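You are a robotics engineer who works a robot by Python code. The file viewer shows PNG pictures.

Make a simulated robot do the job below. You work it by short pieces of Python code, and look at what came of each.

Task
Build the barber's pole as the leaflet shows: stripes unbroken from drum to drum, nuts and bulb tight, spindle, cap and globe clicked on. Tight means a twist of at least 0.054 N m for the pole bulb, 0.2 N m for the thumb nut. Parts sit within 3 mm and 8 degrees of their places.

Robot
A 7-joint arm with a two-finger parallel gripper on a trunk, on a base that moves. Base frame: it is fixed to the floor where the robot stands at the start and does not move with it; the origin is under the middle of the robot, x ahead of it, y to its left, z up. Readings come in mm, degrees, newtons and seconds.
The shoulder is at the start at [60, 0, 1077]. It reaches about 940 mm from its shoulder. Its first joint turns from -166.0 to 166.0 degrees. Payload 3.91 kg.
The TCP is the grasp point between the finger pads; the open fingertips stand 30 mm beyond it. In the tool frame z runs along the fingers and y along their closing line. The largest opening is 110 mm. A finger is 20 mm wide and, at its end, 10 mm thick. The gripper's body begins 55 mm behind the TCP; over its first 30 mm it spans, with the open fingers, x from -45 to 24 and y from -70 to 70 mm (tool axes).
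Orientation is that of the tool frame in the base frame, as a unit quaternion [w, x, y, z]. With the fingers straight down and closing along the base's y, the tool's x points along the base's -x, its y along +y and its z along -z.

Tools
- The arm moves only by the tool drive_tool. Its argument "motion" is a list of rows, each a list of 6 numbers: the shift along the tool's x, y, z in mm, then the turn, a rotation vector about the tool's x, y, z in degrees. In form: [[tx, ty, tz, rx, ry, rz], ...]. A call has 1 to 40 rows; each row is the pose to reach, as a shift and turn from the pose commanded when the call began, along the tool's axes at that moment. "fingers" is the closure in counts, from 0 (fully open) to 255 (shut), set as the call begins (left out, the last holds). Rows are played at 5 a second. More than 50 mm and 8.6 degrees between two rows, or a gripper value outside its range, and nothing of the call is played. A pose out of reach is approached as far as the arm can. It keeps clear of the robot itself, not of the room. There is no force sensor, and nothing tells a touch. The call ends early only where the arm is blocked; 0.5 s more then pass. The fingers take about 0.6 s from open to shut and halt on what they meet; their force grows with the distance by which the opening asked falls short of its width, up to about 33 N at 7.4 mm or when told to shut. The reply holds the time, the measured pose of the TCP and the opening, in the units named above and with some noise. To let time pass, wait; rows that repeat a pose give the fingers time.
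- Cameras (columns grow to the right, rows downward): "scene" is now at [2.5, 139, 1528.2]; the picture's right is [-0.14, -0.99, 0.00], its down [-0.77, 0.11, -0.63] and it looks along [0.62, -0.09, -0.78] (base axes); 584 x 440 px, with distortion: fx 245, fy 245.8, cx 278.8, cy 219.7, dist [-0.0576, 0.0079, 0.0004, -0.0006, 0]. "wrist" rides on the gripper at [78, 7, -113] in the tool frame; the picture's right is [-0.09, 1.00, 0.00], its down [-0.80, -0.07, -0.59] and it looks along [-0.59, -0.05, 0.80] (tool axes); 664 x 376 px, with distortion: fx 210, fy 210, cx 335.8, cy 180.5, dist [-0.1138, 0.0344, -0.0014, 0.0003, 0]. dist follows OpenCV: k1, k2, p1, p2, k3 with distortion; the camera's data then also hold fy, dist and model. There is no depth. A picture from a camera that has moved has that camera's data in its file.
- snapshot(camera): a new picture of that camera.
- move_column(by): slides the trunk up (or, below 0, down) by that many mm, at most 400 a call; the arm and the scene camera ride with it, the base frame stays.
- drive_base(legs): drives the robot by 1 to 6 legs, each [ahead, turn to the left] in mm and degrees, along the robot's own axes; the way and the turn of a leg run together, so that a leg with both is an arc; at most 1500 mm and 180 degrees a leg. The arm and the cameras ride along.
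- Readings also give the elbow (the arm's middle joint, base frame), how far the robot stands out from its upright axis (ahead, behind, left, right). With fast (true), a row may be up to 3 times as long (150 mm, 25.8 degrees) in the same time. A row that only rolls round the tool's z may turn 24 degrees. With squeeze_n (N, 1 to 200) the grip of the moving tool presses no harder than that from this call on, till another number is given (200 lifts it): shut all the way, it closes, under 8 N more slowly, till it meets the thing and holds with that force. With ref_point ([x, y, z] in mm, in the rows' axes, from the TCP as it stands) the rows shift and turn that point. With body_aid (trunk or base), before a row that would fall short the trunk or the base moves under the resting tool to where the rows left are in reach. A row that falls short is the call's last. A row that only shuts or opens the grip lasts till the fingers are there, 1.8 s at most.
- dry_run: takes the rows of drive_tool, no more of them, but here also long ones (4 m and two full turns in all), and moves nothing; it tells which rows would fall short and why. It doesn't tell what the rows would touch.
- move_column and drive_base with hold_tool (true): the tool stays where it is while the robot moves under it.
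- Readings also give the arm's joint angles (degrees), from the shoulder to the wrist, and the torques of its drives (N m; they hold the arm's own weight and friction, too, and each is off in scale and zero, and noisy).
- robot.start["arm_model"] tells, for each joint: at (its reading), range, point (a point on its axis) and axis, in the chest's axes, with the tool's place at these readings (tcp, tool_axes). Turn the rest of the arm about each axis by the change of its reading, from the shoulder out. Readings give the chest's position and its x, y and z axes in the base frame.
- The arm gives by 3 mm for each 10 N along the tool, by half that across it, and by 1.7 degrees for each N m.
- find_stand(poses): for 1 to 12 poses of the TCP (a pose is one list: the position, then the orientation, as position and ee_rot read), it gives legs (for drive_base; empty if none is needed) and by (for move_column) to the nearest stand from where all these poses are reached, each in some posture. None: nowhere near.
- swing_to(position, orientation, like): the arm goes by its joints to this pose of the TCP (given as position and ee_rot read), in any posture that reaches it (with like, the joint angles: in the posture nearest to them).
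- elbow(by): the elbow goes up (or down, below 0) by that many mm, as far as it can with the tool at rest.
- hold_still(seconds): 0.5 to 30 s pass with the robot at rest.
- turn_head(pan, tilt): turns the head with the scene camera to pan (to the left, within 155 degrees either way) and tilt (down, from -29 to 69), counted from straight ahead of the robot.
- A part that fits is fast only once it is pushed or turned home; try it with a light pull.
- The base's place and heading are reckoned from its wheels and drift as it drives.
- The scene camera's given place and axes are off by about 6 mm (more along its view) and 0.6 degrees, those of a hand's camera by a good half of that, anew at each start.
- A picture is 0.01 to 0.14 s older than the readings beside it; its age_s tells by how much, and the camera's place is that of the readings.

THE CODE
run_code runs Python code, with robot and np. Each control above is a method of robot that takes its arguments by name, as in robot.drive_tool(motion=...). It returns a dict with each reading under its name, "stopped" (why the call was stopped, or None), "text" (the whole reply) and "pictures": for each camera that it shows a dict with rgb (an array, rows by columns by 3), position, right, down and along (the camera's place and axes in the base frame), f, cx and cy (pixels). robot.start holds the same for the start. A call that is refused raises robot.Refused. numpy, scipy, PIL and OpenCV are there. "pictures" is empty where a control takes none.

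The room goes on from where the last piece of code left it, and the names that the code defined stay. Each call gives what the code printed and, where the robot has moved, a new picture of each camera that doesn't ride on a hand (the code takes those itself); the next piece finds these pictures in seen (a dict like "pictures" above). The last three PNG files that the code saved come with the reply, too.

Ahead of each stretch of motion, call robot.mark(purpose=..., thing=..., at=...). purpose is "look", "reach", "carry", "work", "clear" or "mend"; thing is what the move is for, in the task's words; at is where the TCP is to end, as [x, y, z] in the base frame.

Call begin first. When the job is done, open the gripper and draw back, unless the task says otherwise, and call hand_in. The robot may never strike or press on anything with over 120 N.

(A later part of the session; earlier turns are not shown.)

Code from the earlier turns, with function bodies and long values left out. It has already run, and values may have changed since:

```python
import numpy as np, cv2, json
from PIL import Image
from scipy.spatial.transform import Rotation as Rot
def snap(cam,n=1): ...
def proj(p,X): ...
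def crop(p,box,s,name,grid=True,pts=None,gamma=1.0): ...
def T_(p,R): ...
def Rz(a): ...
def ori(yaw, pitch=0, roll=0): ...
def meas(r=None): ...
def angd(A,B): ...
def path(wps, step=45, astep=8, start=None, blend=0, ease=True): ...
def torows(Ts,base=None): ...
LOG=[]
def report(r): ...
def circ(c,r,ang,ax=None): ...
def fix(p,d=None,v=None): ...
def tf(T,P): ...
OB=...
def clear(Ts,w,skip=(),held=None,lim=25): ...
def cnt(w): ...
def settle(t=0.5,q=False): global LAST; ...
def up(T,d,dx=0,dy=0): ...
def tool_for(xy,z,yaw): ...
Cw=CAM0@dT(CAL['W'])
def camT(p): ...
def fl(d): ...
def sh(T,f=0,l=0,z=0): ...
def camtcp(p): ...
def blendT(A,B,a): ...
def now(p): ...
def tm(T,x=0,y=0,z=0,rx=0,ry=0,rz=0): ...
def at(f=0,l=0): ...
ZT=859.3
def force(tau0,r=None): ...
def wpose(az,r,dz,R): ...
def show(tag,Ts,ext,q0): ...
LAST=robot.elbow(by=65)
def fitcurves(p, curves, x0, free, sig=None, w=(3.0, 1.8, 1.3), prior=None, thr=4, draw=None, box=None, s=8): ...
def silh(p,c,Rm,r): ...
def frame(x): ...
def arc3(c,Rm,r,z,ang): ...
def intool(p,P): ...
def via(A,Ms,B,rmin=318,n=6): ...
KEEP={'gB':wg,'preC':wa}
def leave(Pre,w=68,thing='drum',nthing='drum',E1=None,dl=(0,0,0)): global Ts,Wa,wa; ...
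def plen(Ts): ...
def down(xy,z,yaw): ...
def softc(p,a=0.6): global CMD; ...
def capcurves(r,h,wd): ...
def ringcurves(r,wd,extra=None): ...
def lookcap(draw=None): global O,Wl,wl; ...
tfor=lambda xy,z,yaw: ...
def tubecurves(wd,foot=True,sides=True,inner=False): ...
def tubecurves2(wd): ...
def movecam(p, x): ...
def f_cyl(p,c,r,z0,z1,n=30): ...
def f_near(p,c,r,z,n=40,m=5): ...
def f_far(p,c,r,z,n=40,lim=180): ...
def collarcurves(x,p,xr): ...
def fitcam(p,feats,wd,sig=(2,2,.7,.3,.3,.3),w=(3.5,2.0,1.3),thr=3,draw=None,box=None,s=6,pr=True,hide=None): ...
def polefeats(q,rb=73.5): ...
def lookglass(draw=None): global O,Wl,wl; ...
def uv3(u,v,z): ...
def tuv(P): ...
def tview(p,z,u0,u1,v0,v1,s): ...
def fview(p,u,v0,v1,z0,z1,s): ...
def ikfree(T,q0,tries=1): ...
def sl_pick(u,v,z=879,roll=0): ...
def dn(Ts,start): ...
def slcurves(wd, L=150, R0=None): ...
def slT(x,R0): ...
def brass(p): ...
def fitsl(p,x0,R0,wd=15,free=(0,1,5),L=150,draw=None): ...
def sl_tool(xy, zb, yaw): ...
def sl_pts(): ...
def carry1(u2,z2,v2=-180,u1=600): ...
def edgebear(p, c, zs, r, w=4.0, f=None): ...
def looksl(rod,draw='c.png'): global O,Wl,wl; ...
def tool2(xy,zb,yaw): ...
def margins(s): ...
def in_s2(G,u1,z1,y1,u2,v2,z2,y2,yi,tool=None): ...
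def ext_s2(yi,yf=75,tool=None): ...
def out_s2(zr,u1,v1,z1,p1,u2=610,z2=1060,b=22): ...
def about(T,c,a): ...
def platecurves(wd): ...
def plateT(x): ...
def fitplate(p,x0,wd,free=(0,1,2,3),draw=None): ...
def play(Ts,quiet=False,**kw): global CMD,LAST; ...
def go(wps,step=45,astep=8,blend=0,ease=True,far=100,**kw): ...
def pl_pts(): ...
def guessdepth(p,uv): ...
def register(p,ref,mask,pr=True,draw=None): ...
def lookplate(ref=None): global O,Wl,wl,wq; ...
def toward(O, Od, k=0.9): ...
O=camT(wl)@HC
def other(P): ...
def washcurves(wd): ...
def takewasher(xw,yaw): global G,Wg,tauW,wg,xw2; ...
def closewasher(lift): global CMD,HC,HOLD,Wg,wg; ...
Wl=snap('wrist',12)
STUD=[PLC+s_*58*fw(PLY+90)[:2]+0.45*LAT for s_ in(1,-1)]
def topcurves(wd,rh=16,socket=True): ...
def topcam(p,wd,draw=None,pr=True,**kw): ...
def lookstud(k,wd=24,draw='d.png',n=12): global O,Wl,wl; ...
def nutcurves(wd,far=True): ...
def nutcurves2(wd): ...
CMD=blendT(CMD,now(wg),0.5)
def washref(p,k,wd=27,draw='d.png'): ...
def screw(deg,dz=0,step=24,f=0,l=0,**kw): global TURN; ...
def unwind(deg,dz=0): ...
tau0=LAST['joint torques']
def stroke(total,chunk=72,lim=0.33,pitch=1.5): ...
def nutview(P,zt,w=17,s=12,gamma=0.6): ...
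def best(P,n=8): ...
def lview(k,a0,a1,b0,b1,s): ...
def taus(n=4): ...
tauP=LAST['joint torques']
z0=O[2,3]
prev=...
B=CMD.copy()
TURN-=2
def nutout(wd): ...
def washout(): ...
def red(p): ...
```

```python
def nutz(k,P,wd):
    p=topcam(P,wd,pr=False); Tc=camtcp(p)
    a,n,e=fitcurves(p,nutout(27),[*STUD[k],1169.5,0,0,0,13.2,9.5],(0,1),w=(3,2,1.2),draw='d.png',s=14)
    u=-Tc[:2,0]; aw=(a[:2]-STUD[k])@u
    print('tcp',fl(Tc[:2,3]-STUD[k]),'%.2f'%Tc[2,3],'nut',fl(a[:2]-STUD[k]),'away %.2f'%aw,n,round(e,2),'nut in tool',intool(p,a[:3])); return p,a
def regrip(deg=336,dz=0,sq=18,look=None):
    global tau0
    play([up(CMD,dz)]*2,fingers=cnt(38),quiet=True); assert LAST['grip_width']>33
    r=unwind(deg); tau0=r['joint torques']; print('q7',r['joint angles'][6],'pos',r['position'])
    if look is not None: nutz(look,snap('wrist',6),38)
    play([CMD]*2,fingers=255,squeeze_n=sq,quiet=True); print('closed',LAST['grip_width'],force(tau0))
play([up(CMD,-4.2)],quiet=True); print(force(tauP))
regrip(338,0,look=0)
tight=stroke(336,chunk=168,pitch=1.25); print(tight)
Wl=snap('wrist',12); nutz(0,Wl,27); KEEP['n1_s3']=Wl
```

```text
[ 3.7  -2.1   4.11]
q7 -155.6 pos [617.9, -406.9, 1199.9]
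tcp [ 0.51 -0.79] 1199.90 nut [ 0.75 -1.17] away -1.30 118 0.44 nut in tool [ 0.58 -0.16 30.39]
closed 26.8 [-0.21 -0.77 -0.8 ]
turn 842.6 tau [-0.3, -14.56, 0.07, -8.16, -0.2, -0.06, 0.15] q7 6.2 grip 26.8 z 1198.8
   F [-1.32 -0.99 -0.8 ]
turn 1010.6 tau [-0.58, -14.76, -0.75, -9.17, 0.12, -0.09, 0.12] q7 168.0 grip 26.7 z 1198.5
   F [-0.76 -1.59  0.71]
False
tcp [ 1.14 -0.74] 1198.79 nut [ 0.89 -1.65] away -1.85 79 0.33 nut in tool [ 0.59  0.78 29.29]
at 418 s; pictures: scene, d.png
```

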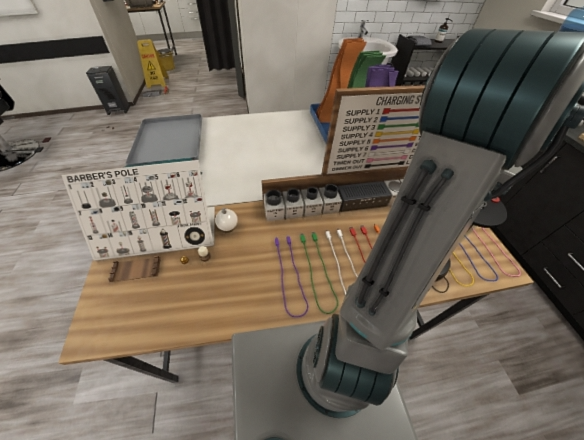

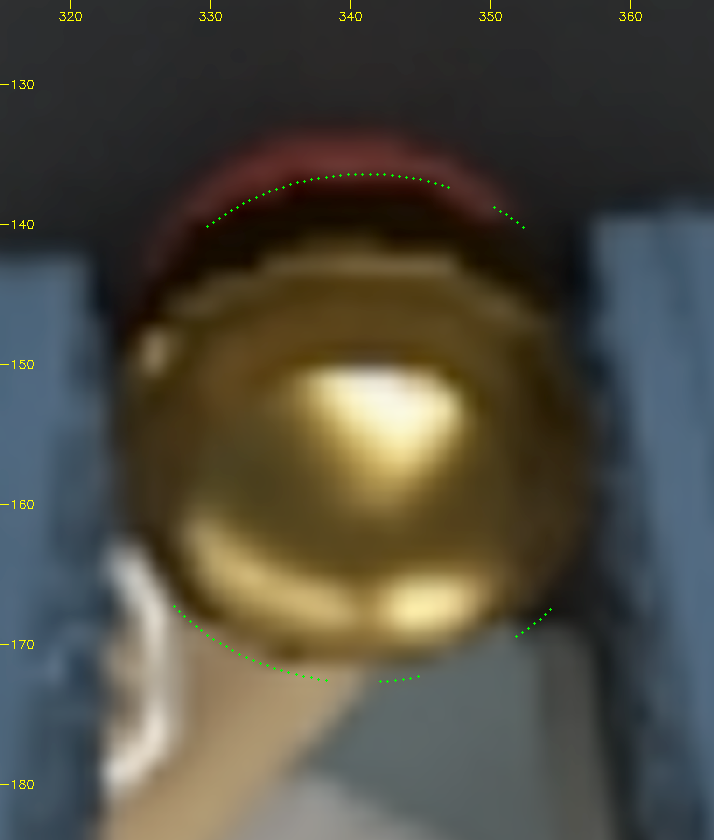

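```python
regrip(349,0)
tight=stroke(348,chunk=116,pitch=1.25); print(tight)
Wl=snap('wrist',12); nutz(0,Wl,27); KEEP['n1_s4']=Wl
```

```text
q7 -168.4 pos [618.5, -407.5, 1199.3]
closed 26.1 [-0.19  0.3   0.49]
turn 1126.6 tau [-1.57, -14.19, 1.65, -7.08, 0.29, -0.14, 0.16] q7 -55.2 grip 26.0 z 1198.8
   F [ 0.94  1.49 -1.85]
turn 1242.6 tau [-1.16, -13.3, 0.8, -6.7, 0.17, 0.38, 0.18] q7 56.1 grip 26.0 z 1198.4
   F [-0.86  2.01 -3.11]
turn 1358.6 tau [-0.74, -14.07, 0.08, -7.93, 0.18, 0.24, 0.11] q7 167.3 grip 26.0 z 1198.0
   F [-0.97  0.62 -0.88]
False
tcp [ 1.2  -0.62] 1197.93 nut [-0.36  1.56] away 1.47 73 0.21 nut in tool [-2.65 -0.08 28.43]
at 428 s; pictures: scene, d.png
```

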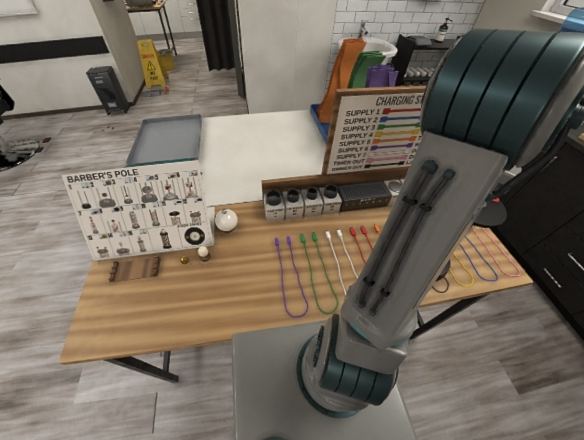

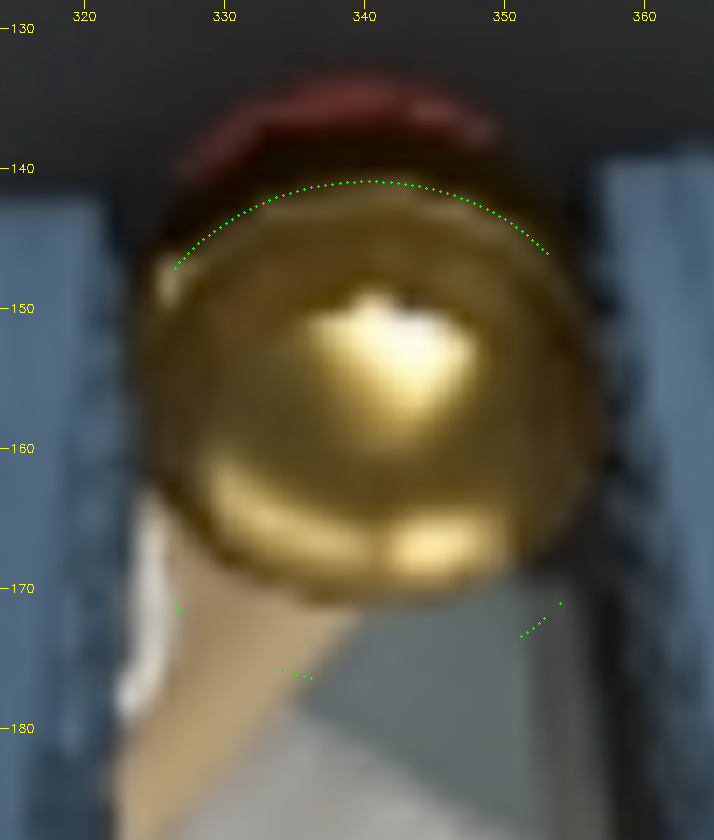

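```python
regrip(348,0)
tight=stroke(348,chunk=116,pitch=1.25); print(tight)
Wl=snap('wrist',12); wl=topcam(Wl,27); print(camtcp(wl)[2,3]); KEEP['n1_s5']=Wl
Image.fromarray(np.hstack([crop(KEEP[k],(320,125,360,178),8,None,gamma=0.6) for k in ('n1_674','n1_s3','n1_s4','n1_s5')])).save('c.png')
```

```text
q7 -167.7 pos [619.1, -406.0, 1196.6]
closed 27.0 [ 2.66 -0.29 -0.02]
turn 1474.6 tau [-0.04, -14.81, 0.68, -7.46, 0.12, 0.79, 0.35] q7 -56.5 grip 26.9 z 1197.6
   F [-2.78  2.88  0.44]
True
camera shift [ 1.3  -0.45] 1.03 134 0.15
1197.2608844882702
at 435 s; pictures: scene, c.png
```

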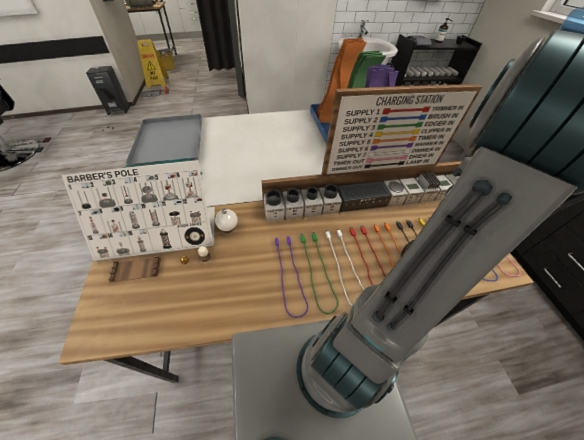

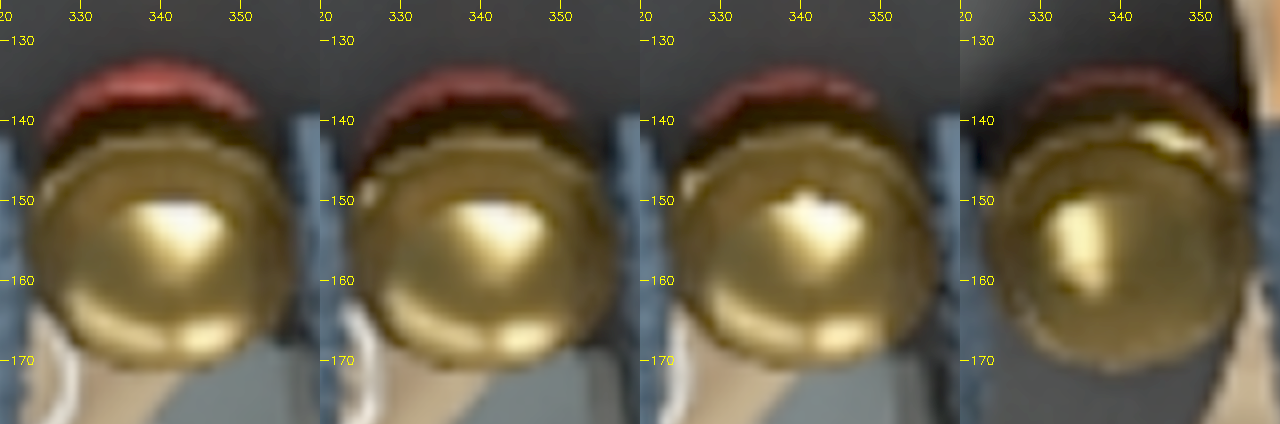

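```python
r=screw(14,0,step=4,fingers=255,squeeze_n=28); report(r)
settle()
```

```text
turn 1488.6 tau [-0.81, -15.16, 0.95, -7.56, 0.3, 0.47, 0.26] q7 -42.8 grip 26.8 z 1197.7
t 436.1 pos [ 620.3 -407.8 1197.7] err [ 2.11 -1.14  2.18] aerr [-0.18  0.11  0.17] grip 26.8 stopped None
  q [49.2, 14.6, -4.1, 100.2, 1.2, 65.3, -42.8] tau [-0.81, -15.16, 0.95, -7.56, 0.3, 0.47, 0.26] chest [209.9, -114.3, 1157.4] elbow [369.5, -185.0, 1516.9]
t 436.6 pos [ 620.3 -407.8 1197.7] err [ 2.11 -1.14  2.18] aerr [-0.18  0.11  0.06] grip 26.8 stopped None
  q [49.2, 14.7, -4.1, 100.2, 1.2, 65.3, -42.7] tau [-0.86, -15.43, 1.22, -7.2, 0.19, 0.33, 0.26] chest [209.9, -114.2, 1157.3] elbow [372.4, -185.1, 1515.2]
at 437 s; pictures: scene
```

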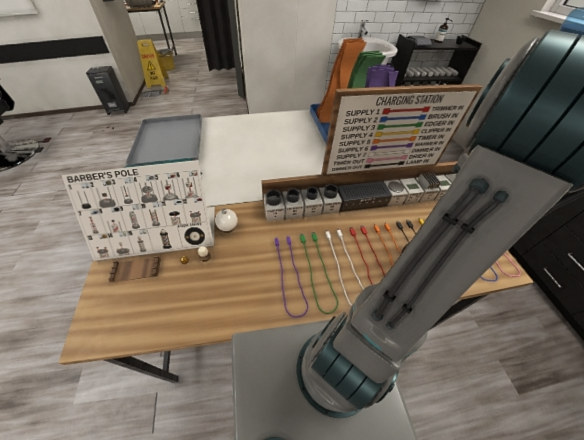

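```python
for i in range(4):
    r=screw(24,0.08,step=8); print('   aerr z',np.degrees(Rot.from_matrix(meas(r)[:3,:3]@CMD[:3,:3].T).as_rotvec())[2].round(2))
    if r['joint torques'][6]>0.43: break
settle()
```

```text
turn 1512.6 tau [-0.12, -14.55, 0.37, -8.01, 0.37, 0.2, 0.4] q7 -20.1 grip 26.8 z 1197.5
   aerr z 0.64
turn 1536.6 tau [-0.01, -14.73, -0.21, -7.59, -0.09, 0.31, 0.47] q7 3.7 grip 26.3 z 1196.7
   aerr z 0.68
t 439.2 pos [ 618.7 -407.6 1196.7] err [ 0.51 -0.94  1.34] aerr [0.01 0.11 0.68] grip 26.3 stopped None
  q [46.3, 14.6, -7.8, 100.5, 2.3, 65.2, 3.8] tau [0.65, -14.77, -0.21, -7.33, 0.01, 0.38, 0.24] chest [210.0, -113.9, 1157.2] elbow [374.4, -176.3, 1515.1]
at 439 s; pictures: scene
```

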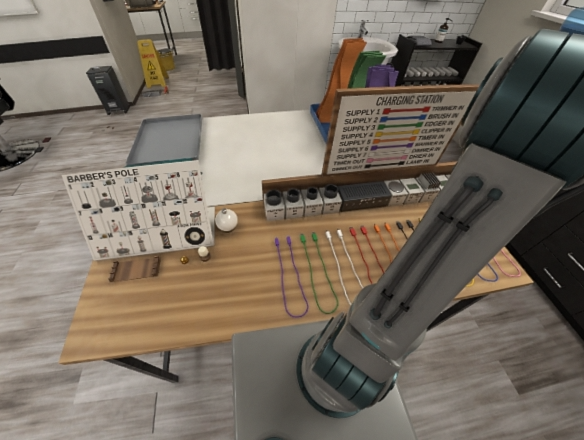

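```python
robot.mark(purpose='clear',thing='first thumb nut',at=[float(v) for v in up(CMD,36)[:3,3]])
play([CMD]*2,fingers=cnt(40),quiet=True)
Wl=snap('wrist',12); KEEP['n1_done']=Wl; wl=topcam(Wl,40,draw='d.png'); print(camtcp(wl)[:3,3])
Image.fromarray(Wl['rgb']).resize((1328,752),Image.BICUBIC).save('w.png')
OB['nutA']=(STUD[0][0],STUD[0][1],14,1164,1185)
y0=np.degrees(np.arctan2(-CMD[1,0],-CMD[0,0])); print(y0)
n2=np.array([589.5,363.7]); q0=LAST['joint angles']
for yn in (20,35,50):
    Gn=down(n2,ZT+31.6,yn); Pre=up(Gn,32)
    A=up(CMD,36); M0=down(at(-12,150),1230,y0+(yn-y0)*0.15)
    Ts=[A,M0]+via(M0,[wpose(15,350,140,ori(y0+(yn-y0)*0.6,0))],up(Gn,100),rmin=330)+[Pre]
    s=show(yn,dn(Ts,CMD),[Gn],q0); clear(dn(Ts,CMD)[4:]+[Gn],42,skip=('table','nut2'),lim=30)
```

```text
camera shift [ 0.85 -2.38] -3.6 13 0.05
[ 619.68 -411.01 1190.92]
-47.59996910100609
20 L 929 end [-28.  52.  23.  91. -27.  42.  55.] ext [ -29.   55.   21.   91.  -28.   40.   56.  512.  127. 1345.] j2 2..55 j4max 130 err 0.0
clear 76 {('finger', 'nutA'): (16.7, 0), ('finger', 'bulb'): (15.2, 75), ('finger', 'leaflet'): (29.8, 75), ('body', 'bulb'): (27.5, 75)}
35 L 929 end [-27.  52.  24.  91. -28.  43.  41.] ext [ -28.   56.   23.   91.  -30.   40.   42.  515.  125. 1343.] j2 2..56 j4max 130 err 0.0
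clear 76 {('finger', 'nutA'): (16.6, 0), ('finger', 'bulb'): (14.0, 75), ('finger', 'leaflet'): (22.8, 75), ('body', 'bulb'): (27.5, 75), ('body', 'leaflet'): (26.8, 75)}
50 L 929 end [-27.  53.  25.  91. -30.  43.  27.] ext [ -28.   56.   24.   91.  -31.   40.   28.  518.  122. 1342.] j2 2..56 j4max 130 err 0.0
clear 76 {('finger', 'nutA'): (16.6, 0), ('finger', 'bulb'): (17.4, 75), ('finger', 'leaflet'): (17.3, 75), ('body', 'bulb'): (27.5, 75), ('body', 'leaflet'): (20.0, 75)}
at 440 s; pictures: scene, d.png, w.png
```

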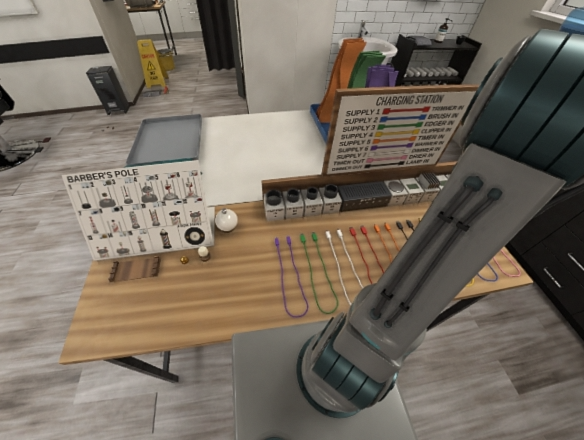

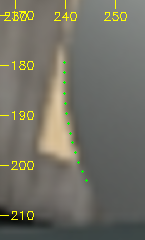

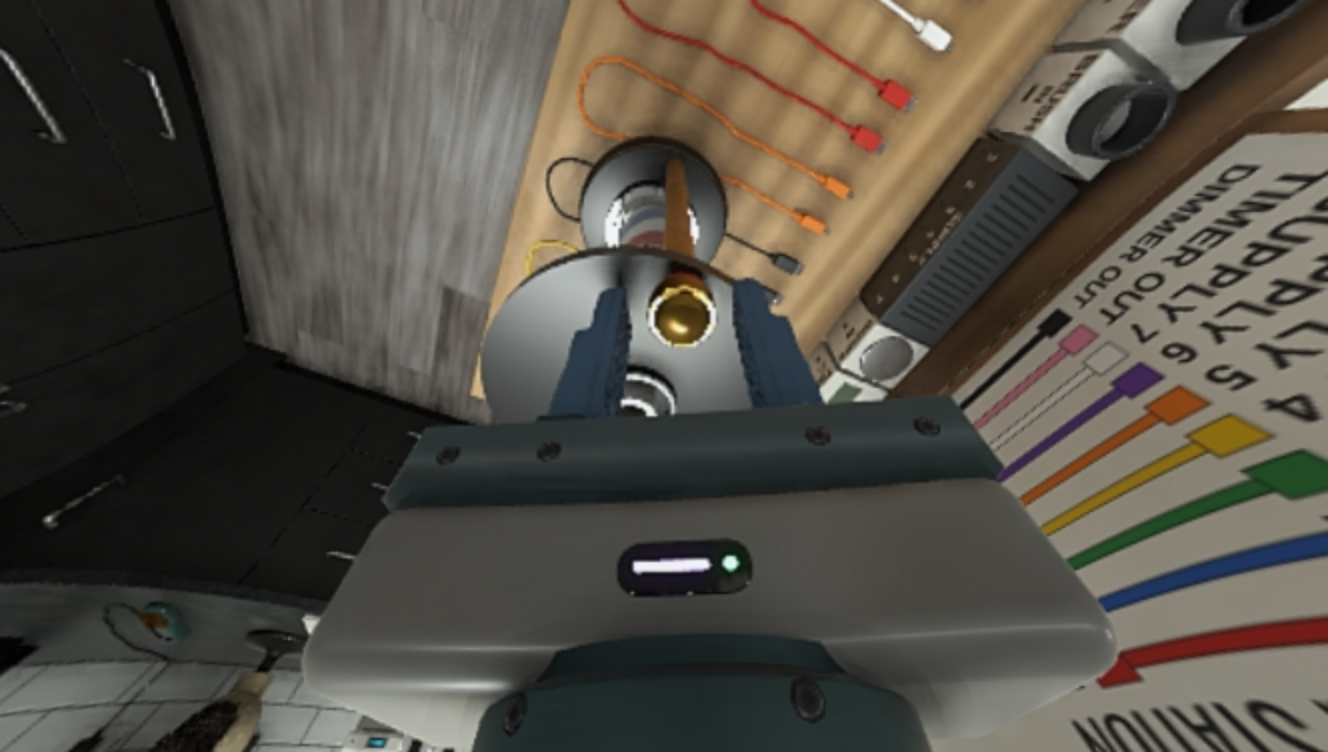

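```python
yn=30; Gn=down(n2,ZT+31.6,yn); Pre=up(Gn,34)
robot.mark(purpose='reach',thing='second thumb nut',at=[float(v) for v in Gn[:3,3]])
A=up(CMD,42); M0=down(at(-12,150),1232,y0+(yn-y0)*0.15)
Ts=[A,M0]+via(M0,[wpose(15,350,140,ori(y0+(yn-y0)*0.6,0))],up(Gn,110),rmin=330)+[Pre]
P=path(Ts,step=45,astep=8,blend=20)
clear(dn(P,CMD)[3:],42,skip=('table','nut2'),lim=25)
d=robot.dry_run(motion=torows(P)); print(len(P),d['text'][:300])
play(P,fingers=cnt(42),quiet=True); settle()
Wa=snap('wrist',10); wa=fix(Wa); print('cam err',camtcp(wa)[:3,3]-Pre[:3,3]); KEEP['pren2']=Wa
xn,n,e=fitcurves(brass(wa),nutcurves(42),[*n2,ZT,0,0,0,13.1,9],(0,1,6,7),w=(4,3,1.5),draw='c.png',s=14); print(xn,n,e,intool(wa,xn[:3]))
Image.fromarray(Wa['rgb']).resize((1328,752),Image.BICUBIC).save('w.png')
```

```text
clear 75 {('finger', 'nutA'): (16.1, 0), ('finger', 'bulb'): (15.5, 74)}
23 every row is in reach
t 445.6 pos [590.3 363.1 925.6] err [ 0.8 -0.6  0.7] aerr [-0.11 -0.03 -0.2 ] grip 42.4 stopped None
  q [-27.9, 51.7, 23.5, 91.3, -27.4, 43.0, 45.5] tau [-0.16, -23.48, 4.08, -6.11, -0.03, -0.05, 0.11] chest [210.9, -112.1, 1156.7] elbow [510.0, 113.0, 1365.3]
cam err [ 0.21 -1.31  0.04]
[586.91 362.05 859.3    0.     0.     0.    12.76   9.49] 90 0.15664929922297638 [ 2.38  1.14 65.65]
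at 446 s; pictures: scene, c.png, w.png
```

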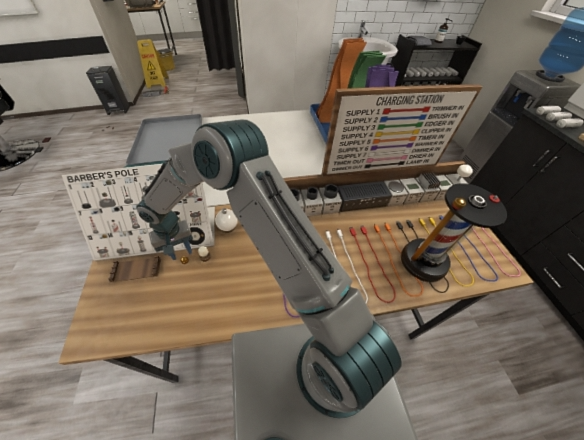

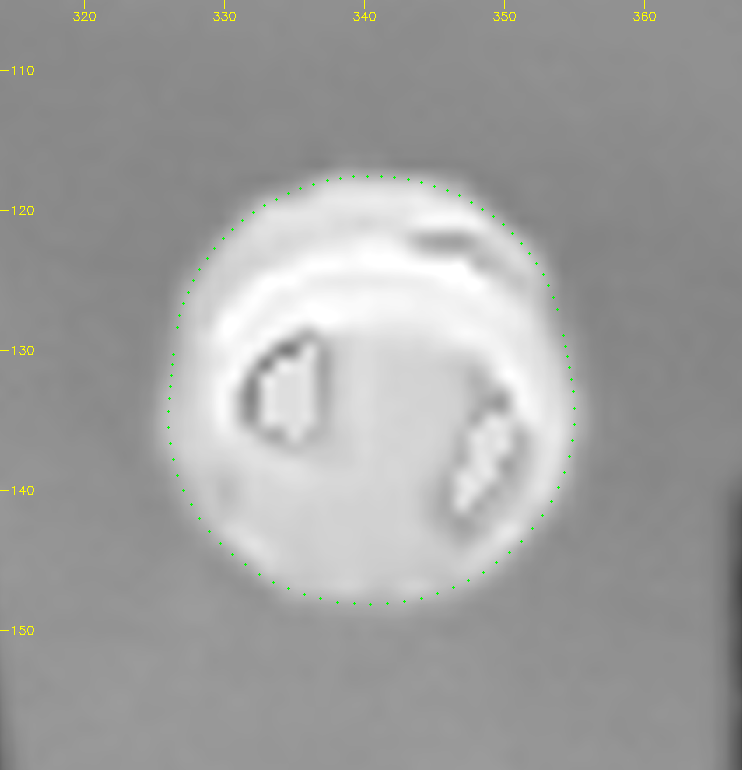

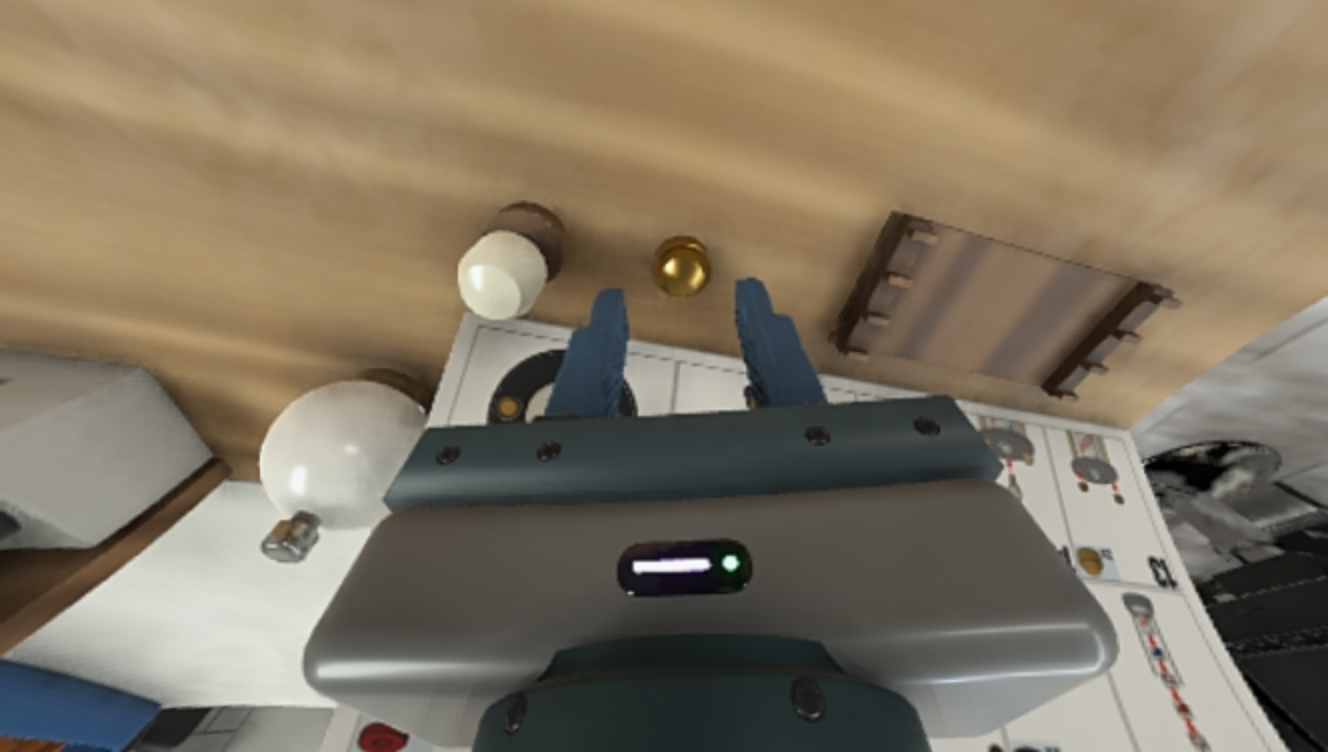

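```python
softc(wa,0.7); tauW=LAST['joint torques']
G=down(xn[:2],ZT+31.4,yn)
go([up(G,10),G],step=12,astep=8,far=45,quiet=True); settle()
Wg=snap('wrist',10); wg=fix(Wg); print('cam err',camtcp(wg)[:3,3]-G[:3,3],'force',force(tauW)); KEEP['gn2open']=Wg
xn2,n,e=fitcurves(brass(wg),nutcurves(42),xn,(0,1,6,7),w=(3,1.5),draw='d.png',s=14); print(xn2,n,e,'in tool',intool(wg,xn2[:3]))
```

```text
t 447.5 pos [586.5 363.7 892.4] err [-0.41  1.65  1.7 ] aerr [-0.11 -0.03 -0.2 ] grip 42.4 stopped None
  q [-29.3, 54.9, 21.8, 91.1, -28.4, 39.7, 46.5] tau [-0.22, -23.88, 3.94, -5.9, -0.03, -0.06, 0.12] chest [210.9, -112.1, 1156.7] elbow [508.6, 124.5, 1347.5]
cam err [-0.73  0.28  2.56] force [-0.24 -0.3   0.69]
[587.22 362.   859.3    0.     0.     0.    12.55  11.31] 85 0.20233498890681811 in tool [-0.81 -0.75 33.96]
at 448 s; pictures: scene, d.png
```

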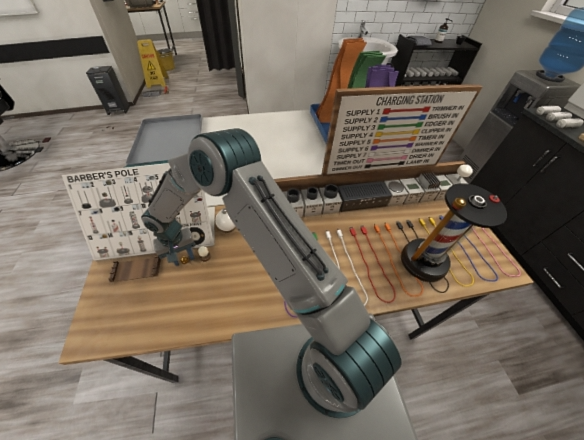

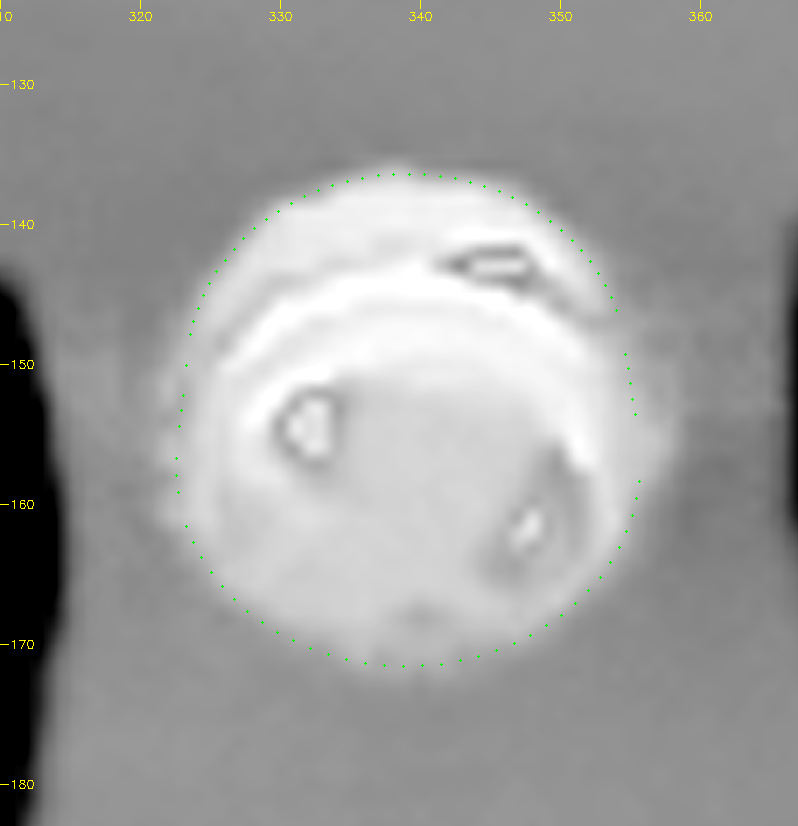

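```python
T1=up(tm(CMD,x=-1.0,y=-0.4),-2.0)
play([T1]*2,fingers=255,squeeze_n=22,quiet=True); settle()
Wg=snap('wrist',12); wg=fix(Wg); Tc=camtcp(wg); print(Tc[:3,3],'force',force(tauW)); KEEP['gn2']=Wg
zin=0.5*(Tc[2,3]+LAST['position'][2])-ZT-0.5; print(zin)
for q in (wg,brass(wg)):
    xn3,n,e=fitcurves(q,nutcurves2(27),[*tf(Tc,[[0,0,zin]])[0],0,0,0,13.2,10],(0,1),w=(2.5,1.5),draw='d.png',s=14); print(xn3,n,e,'in tool',intool(wg,xn3[:3]))
Image.fromarray(np.hstack([crop(KEEP[k],(315,125,365,178),10,None,gamma=0.7) for k in ('gn1','gn2')])).save('c.png')
```

```text
t 448.9 pos [586.1 363.2 890.3] err [-1.87  1.    1.6 ] aerr [-0.25  0.05  0.38] grip 27.0 stopped None
  q [-29.2, 55.1, 21.8, 91.0, -28.6, 39.7, 46.1] tau [-0.97, -23.61, 4.38, -5.69, 0.05, -0.15, 0.08] chest [210.9, -112.2, 1156.7] elbow [512.7, 126.9, 1344.8]
[587.5  362.16 890.32] force [-0.92  0.57  0.25]
30.508958128806853
[587.63 362.04 859.81   0.     0.     0.    13.2   10.  ] 40 0.1877671537784209 in tool [-0.17 -0.05 30.51]
[587.92 362.21 859.81   0.     0.     0.    13.2   10.  ] 39 0.16401459231869708 in tool [-0.5  -0.05 30.51]
at 449 s; pictures: scene, d.png, c.png
```

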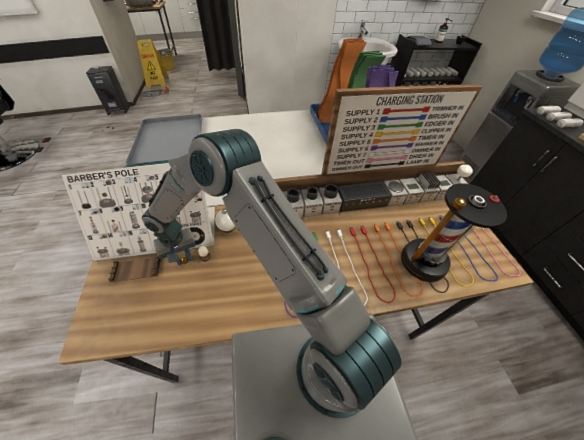

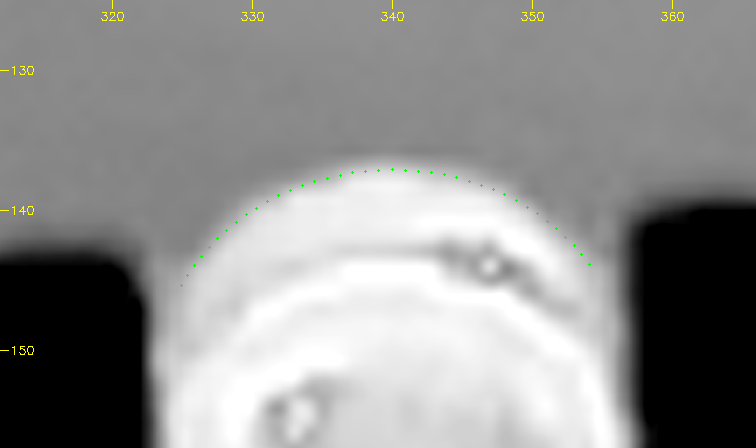

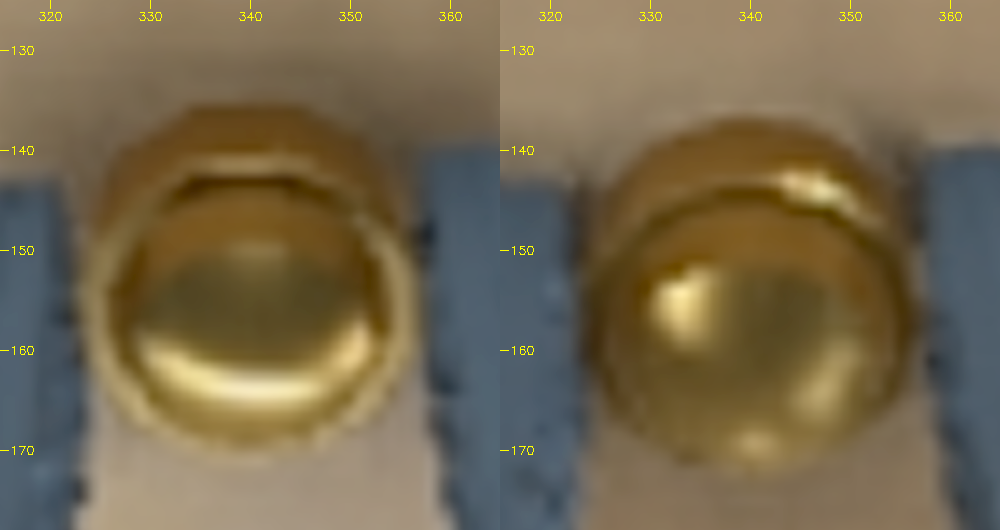

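```python
yaw=np.degrees(np.arctan2(-Tc[1,0],-Tc[0,0]))
HC=np.linalg.inv(camT(wg))@T_(tf(Tc,[[-0.25,0,30.6]])[0],Rz(yaw)); HOLD=Cw@HC; CMD=blendT(CMD,now(wg),0.5)
OB.pop('nut2',None)
YS=30
E=tool_for(STUD[1],1178.5,YS)
robot.mark(purpose='carry',thing='second thumb nut',at=[float(STUD[1][0]),float(STUD[1][1]),1200.0])
A=up(CMD,110); M0=down(at(-20,140),1234,YS)
Ts=[A]+via(A,[wpose(15,350,140,ori(YS,0))],M0,rmin=330)+[up(E,24),E]
P=path(Ts,step=42,astep=8,blend=22)
clear(dn(P,CMD)[1:],27,skip=('table',),held=np.array([[0,0,31.],[13,0,31],[-13,0,31]]),lim=22)
s=show('c',dn(P,CMD),[up(E,-12)],LAST['joint angles'])
d=robot.dry_run(motion=torows(P)); print(len(P),d['text'][:300])
r=play(P,quiet=True); settle(); tau0=LAST['joint torques']
lookstud(1,27); washref(wl,1,draw='e.png'); KEEP['n2_pre']=Wl
```

```text
clear 89 {('finger', 'bulb'): (21.1, 0), ('finger', 'nutA'): (18.4, 80), ('held', 'nutA'): (17.6, 78), ('finger', 'socket'): (20.5, 88), ('held', 'rod2'): (8.1, 88), ('finger', 'rod2'): (12.6, 88), ('finger', 'top'): (18.7, 88), ('finger', 'ring'): (15.9, 88), ('finger', 'wash1'): (14.6, 88), ('held', 'top'): (17.7, 88), ('held', 'wash1'): (13.6, 88)}
c L 1054 end [ 60.  29.   1.  76.  -1.  75. -77.] ext [  60.   30.    1.   77.   -1.   73.  -77.  416. -265. 1469.] j2 2..54 j4max 130 err 0.0
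27 every row is in reach
t 455.2 pos [ 651.5 -521.  1204.7] err [ 0.38 -1.66 -4.4 ] aerr [0.28 0.02 0.13] grip 27.0 stopped None
  q [60.9, 29.7, 2.6, 75.9, -1.4, 74.4, -76.8] tau [-0.29, -20.79, 1.18, -8.84, -0.03, -0.02, 0.15] chest [211.0, -112.5, 1156.9] elbow [415.1, -270.1, 1467.8]
camera shift [ 2.   -0.28] 0.92 130 0.2
held off stud [ 1.79 -2.31] z 1175.50 tilt [-0.   -0.27] force [0. 0. 0.]
washer off stud [0.87 0.36] 29 0.3618672068388923
at 455 s; pictures: scene, d.png, e.png
```

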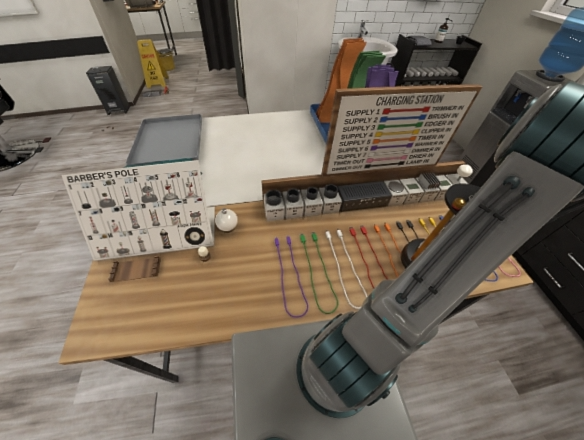

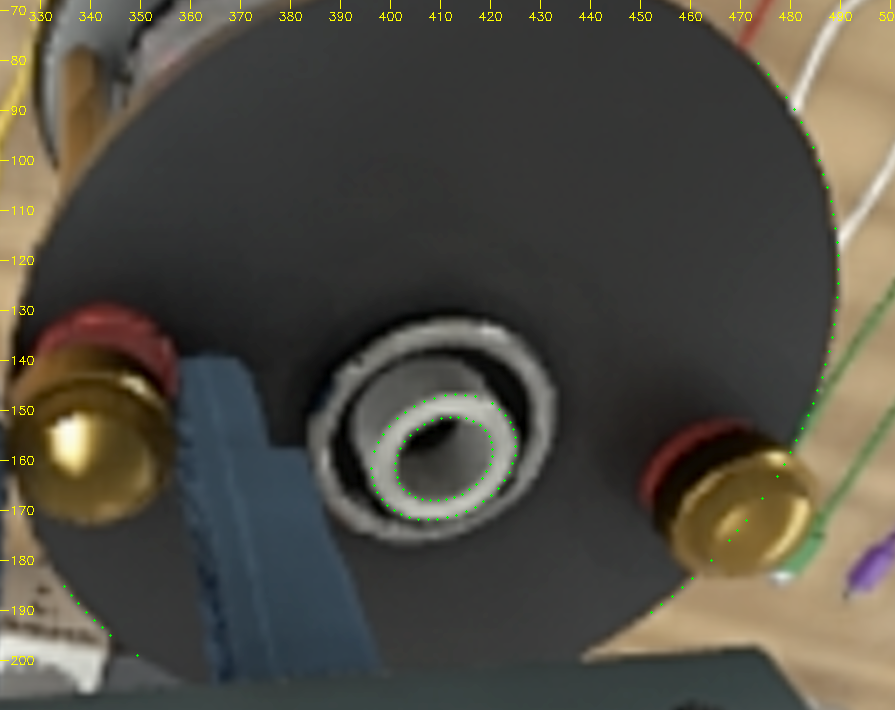

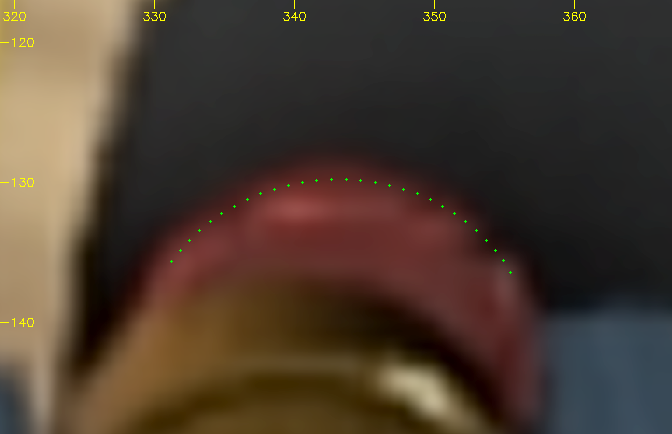

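```python
T2=sh(CMD,-1.45,2.1,-2.2)
play([blendT(CMD,T2,0.6),T2],quiet=True); settle(); lookstud(1,27); tau0=LAST['joint torques']
def overlay(p,items,box,s,name,gamma=0.6):
    pts=np.vstack([proj(p,circ([c[0],c[1],z],r,np.arange(0,360,6))) for c,z,r in items]); crop(p,box,s,name,pts=pts,gamma=gamma)
overlay(wl,[(STUD[0],1160.4,11.9),(STUD[0],1164.6,13.1),(STUD[0],1174.6,13.1)],(440,140,500,195),14,'e.png')
```

```text
t 456.4 pos [ 650.  -518.2 1203. ] err [ 0.84 -0.49 -3.9 ] aerr [0.28 0.02 0.13] grip 27.0 stopped None
  q [60.9, 29.2, 2.6, 77.1, -1.4, 73.8, -76.9] tau [-0.33, -20.64, 1.23, -8.9, -0.05, -0.06, 0.11] chest [210.9, -112.5, 1156.9] elbow [412.8, -265.4, 1469.4]
camera shift [ 1.24 -0.65] 1.83 126 0.19
held off stud [-0.41  0.47] z 1173.51 tilt [-0.1  -0.16] force [ 0.17 -0.23 -0.19]
at 456 s; pictures: scene, d.png, e.png
```

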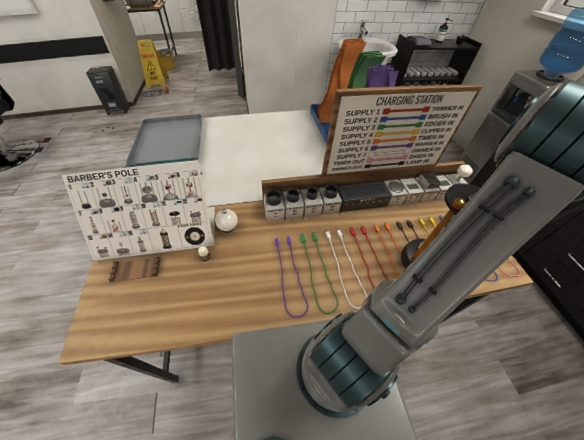

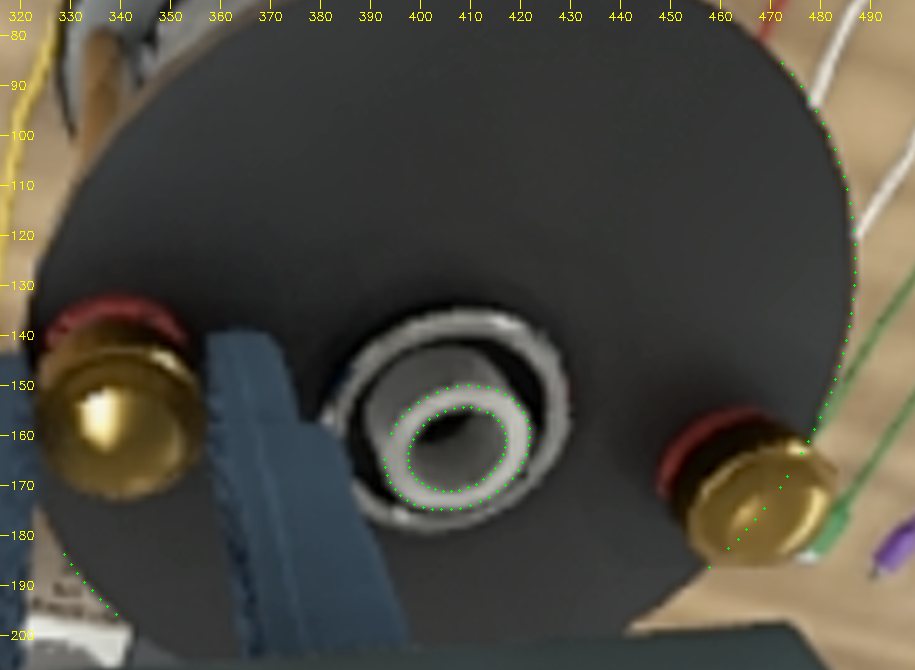

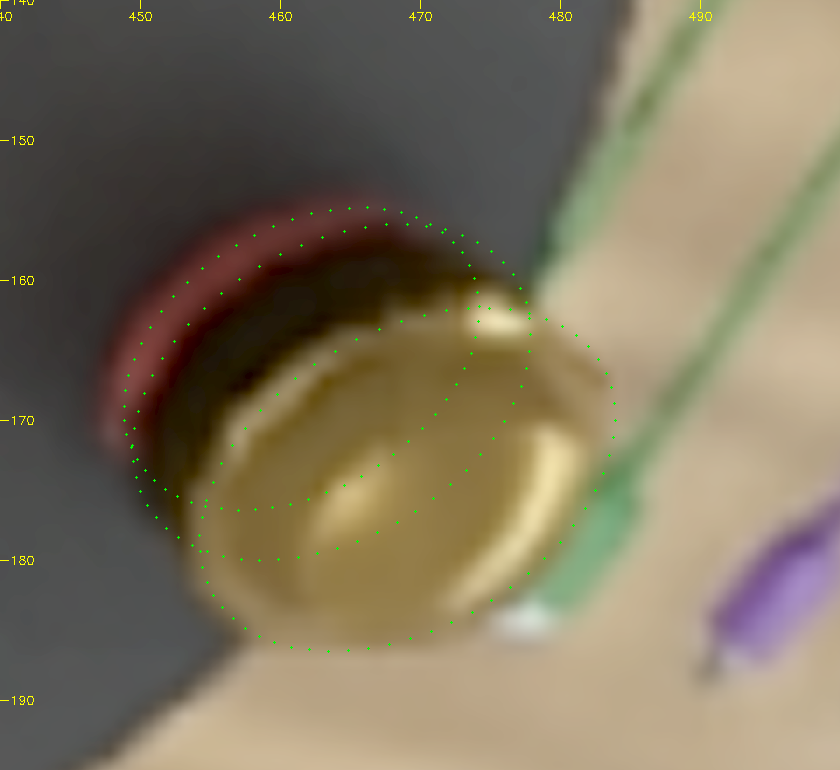

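```python
T1=sh(CMD,0.35,-0.3,-1.8); T2=sh(CMD,0.35,-0.3,-5.3)
play([T1,T2],quiet=True); settle(); lookstud(1,27); KEEP['n2_0']=Wl; zs0=O[2,3]
```

```text
t 457.5 pos [ 649.9 -519.4 1201.1] err [ 0.32 -1.5  -0.5 ] aerr [0.28 0.02 0.13] grip 27.0 stopped None
  q [60.9, 29.4, 2.6, 77.1, -1.4, 73.5, -76.8] tau [-0.71, -17.89, 1.28, -7.4, 0.05, -0.35, 0.13] chest [210.5, -112.2, 1156.9] elbow [412.0, -266.0, 1468.8]
camera shift [0.55 0.97] 1.88 126 0.19
held off stud [0.02 0.29] z 1171.11 tilt [-0.11 -0.26] force [ 0.98 -0.85 -4.9 ]
at 458 s; pictures: scene, d.png
```

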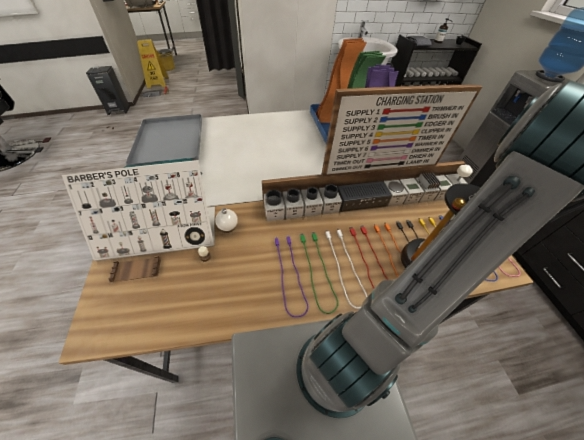

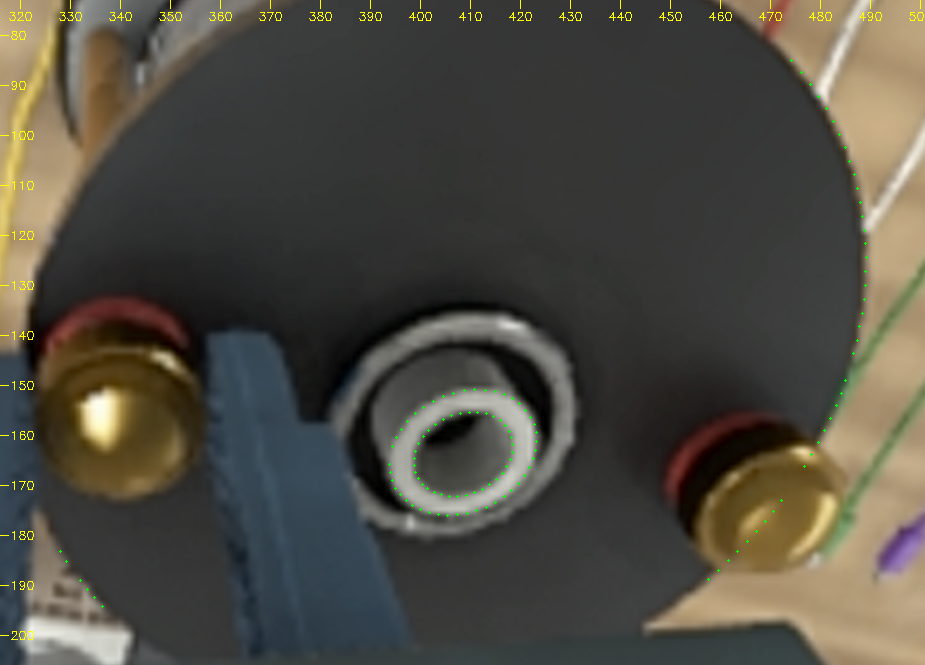

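```python
robot.mark(purpose='work',thing='second thumb nut',at=[float(STUD[1][0]),float(STUD[1][1]),1196.0])
TURN=0
r=screw(252,1.8,step=23); print(force(tau0),r['text'].split('joints allow')[1][:60])
tauP=r['joint torques']; zP=r['position'][2]
r=play([up(CMD,2.5),up(CMD,5.0)],quiet=True); print('pull',force(tauP),force(tau0),'rise',r['position'][2]-zP)
Wl=snap('wrist',12); KEEP['n2_s1']=Wl; crop(Wl,(250,60,470,220),5,'c.png',gamma=0.7)
```

```text
turn 252 tau [-0.08, -16.09, -2.52, -5.29, -0.2, 0.58, 0.16] q7 155.0 grip 27.0 z 1200.0
[-4.47  1.53 -7.35]  a turn about the tool's z of: [30.0, -360.0]
trunk travel l
pull [-0.04  0.65 11.18] [-4.53  2.19  3.82] rise 0.0
at 461 s; pictures: scene, c.png
```

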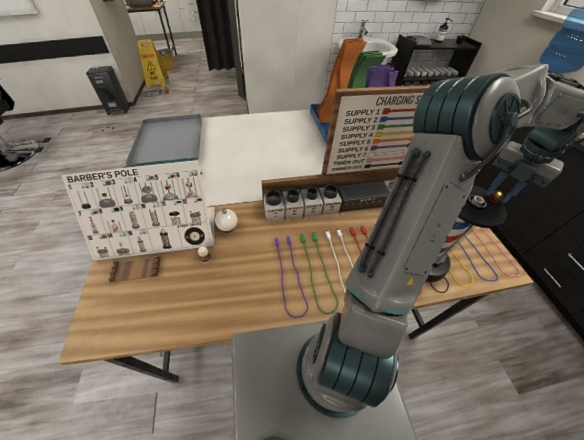

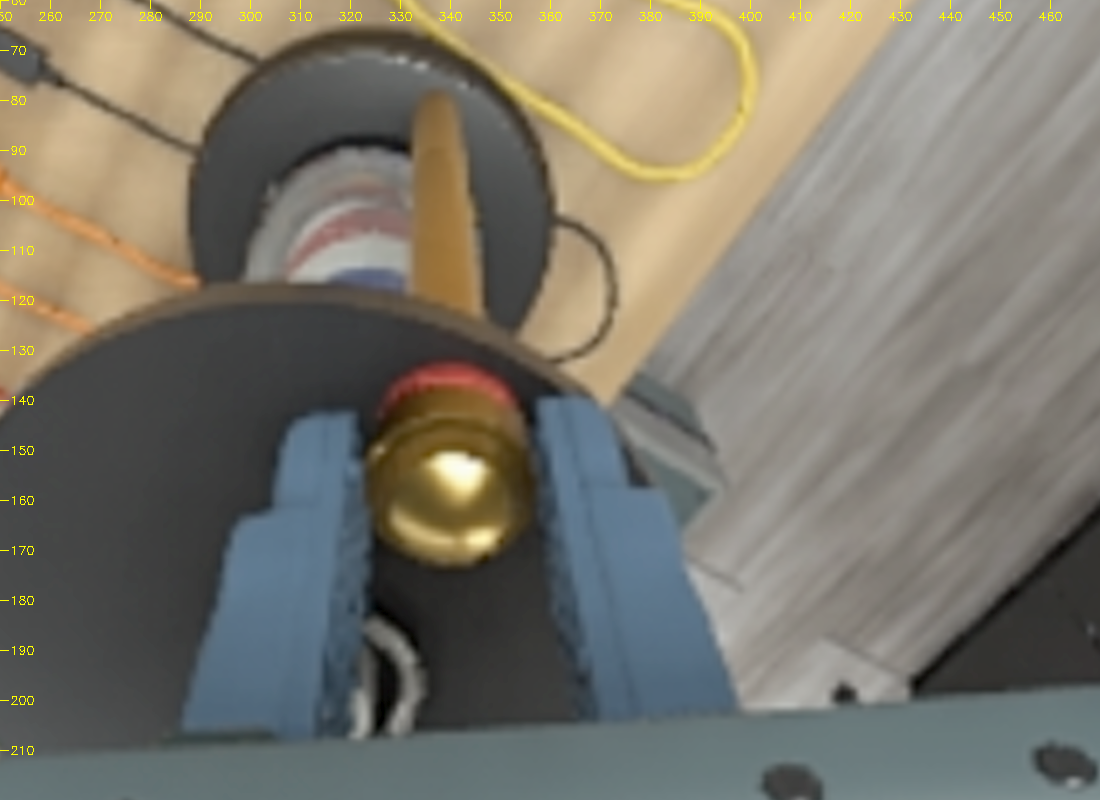

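```python
regrip(348,-1.4)
tight=stroke(348,chunk=348,pitch=1.25); print(tight)
Wl=snap('wrist',12); KEEP['n2_s2']=Wl
Image.fromarray(np.hstack([crop(KEEP[k],(315,120,365,180),10,None,gamma=0.7) for k in ('n2_s1','n2_s2')])).save('c.png')
```

```text
q7 -165.5 pos [649.0, -519.4, 1199.9]
closed 26.3 [ 0.13 -0.51 -0.75]
turn 600 tau [-0.84, -20.07, -3.85, -7.51, -0.06, -0.44, 0.18] q7 155.5 grip 26.3 z 1198.0
   F [-3.1  -1.42  1.45]
False
at 470 s; pictures: scene, c.png
```

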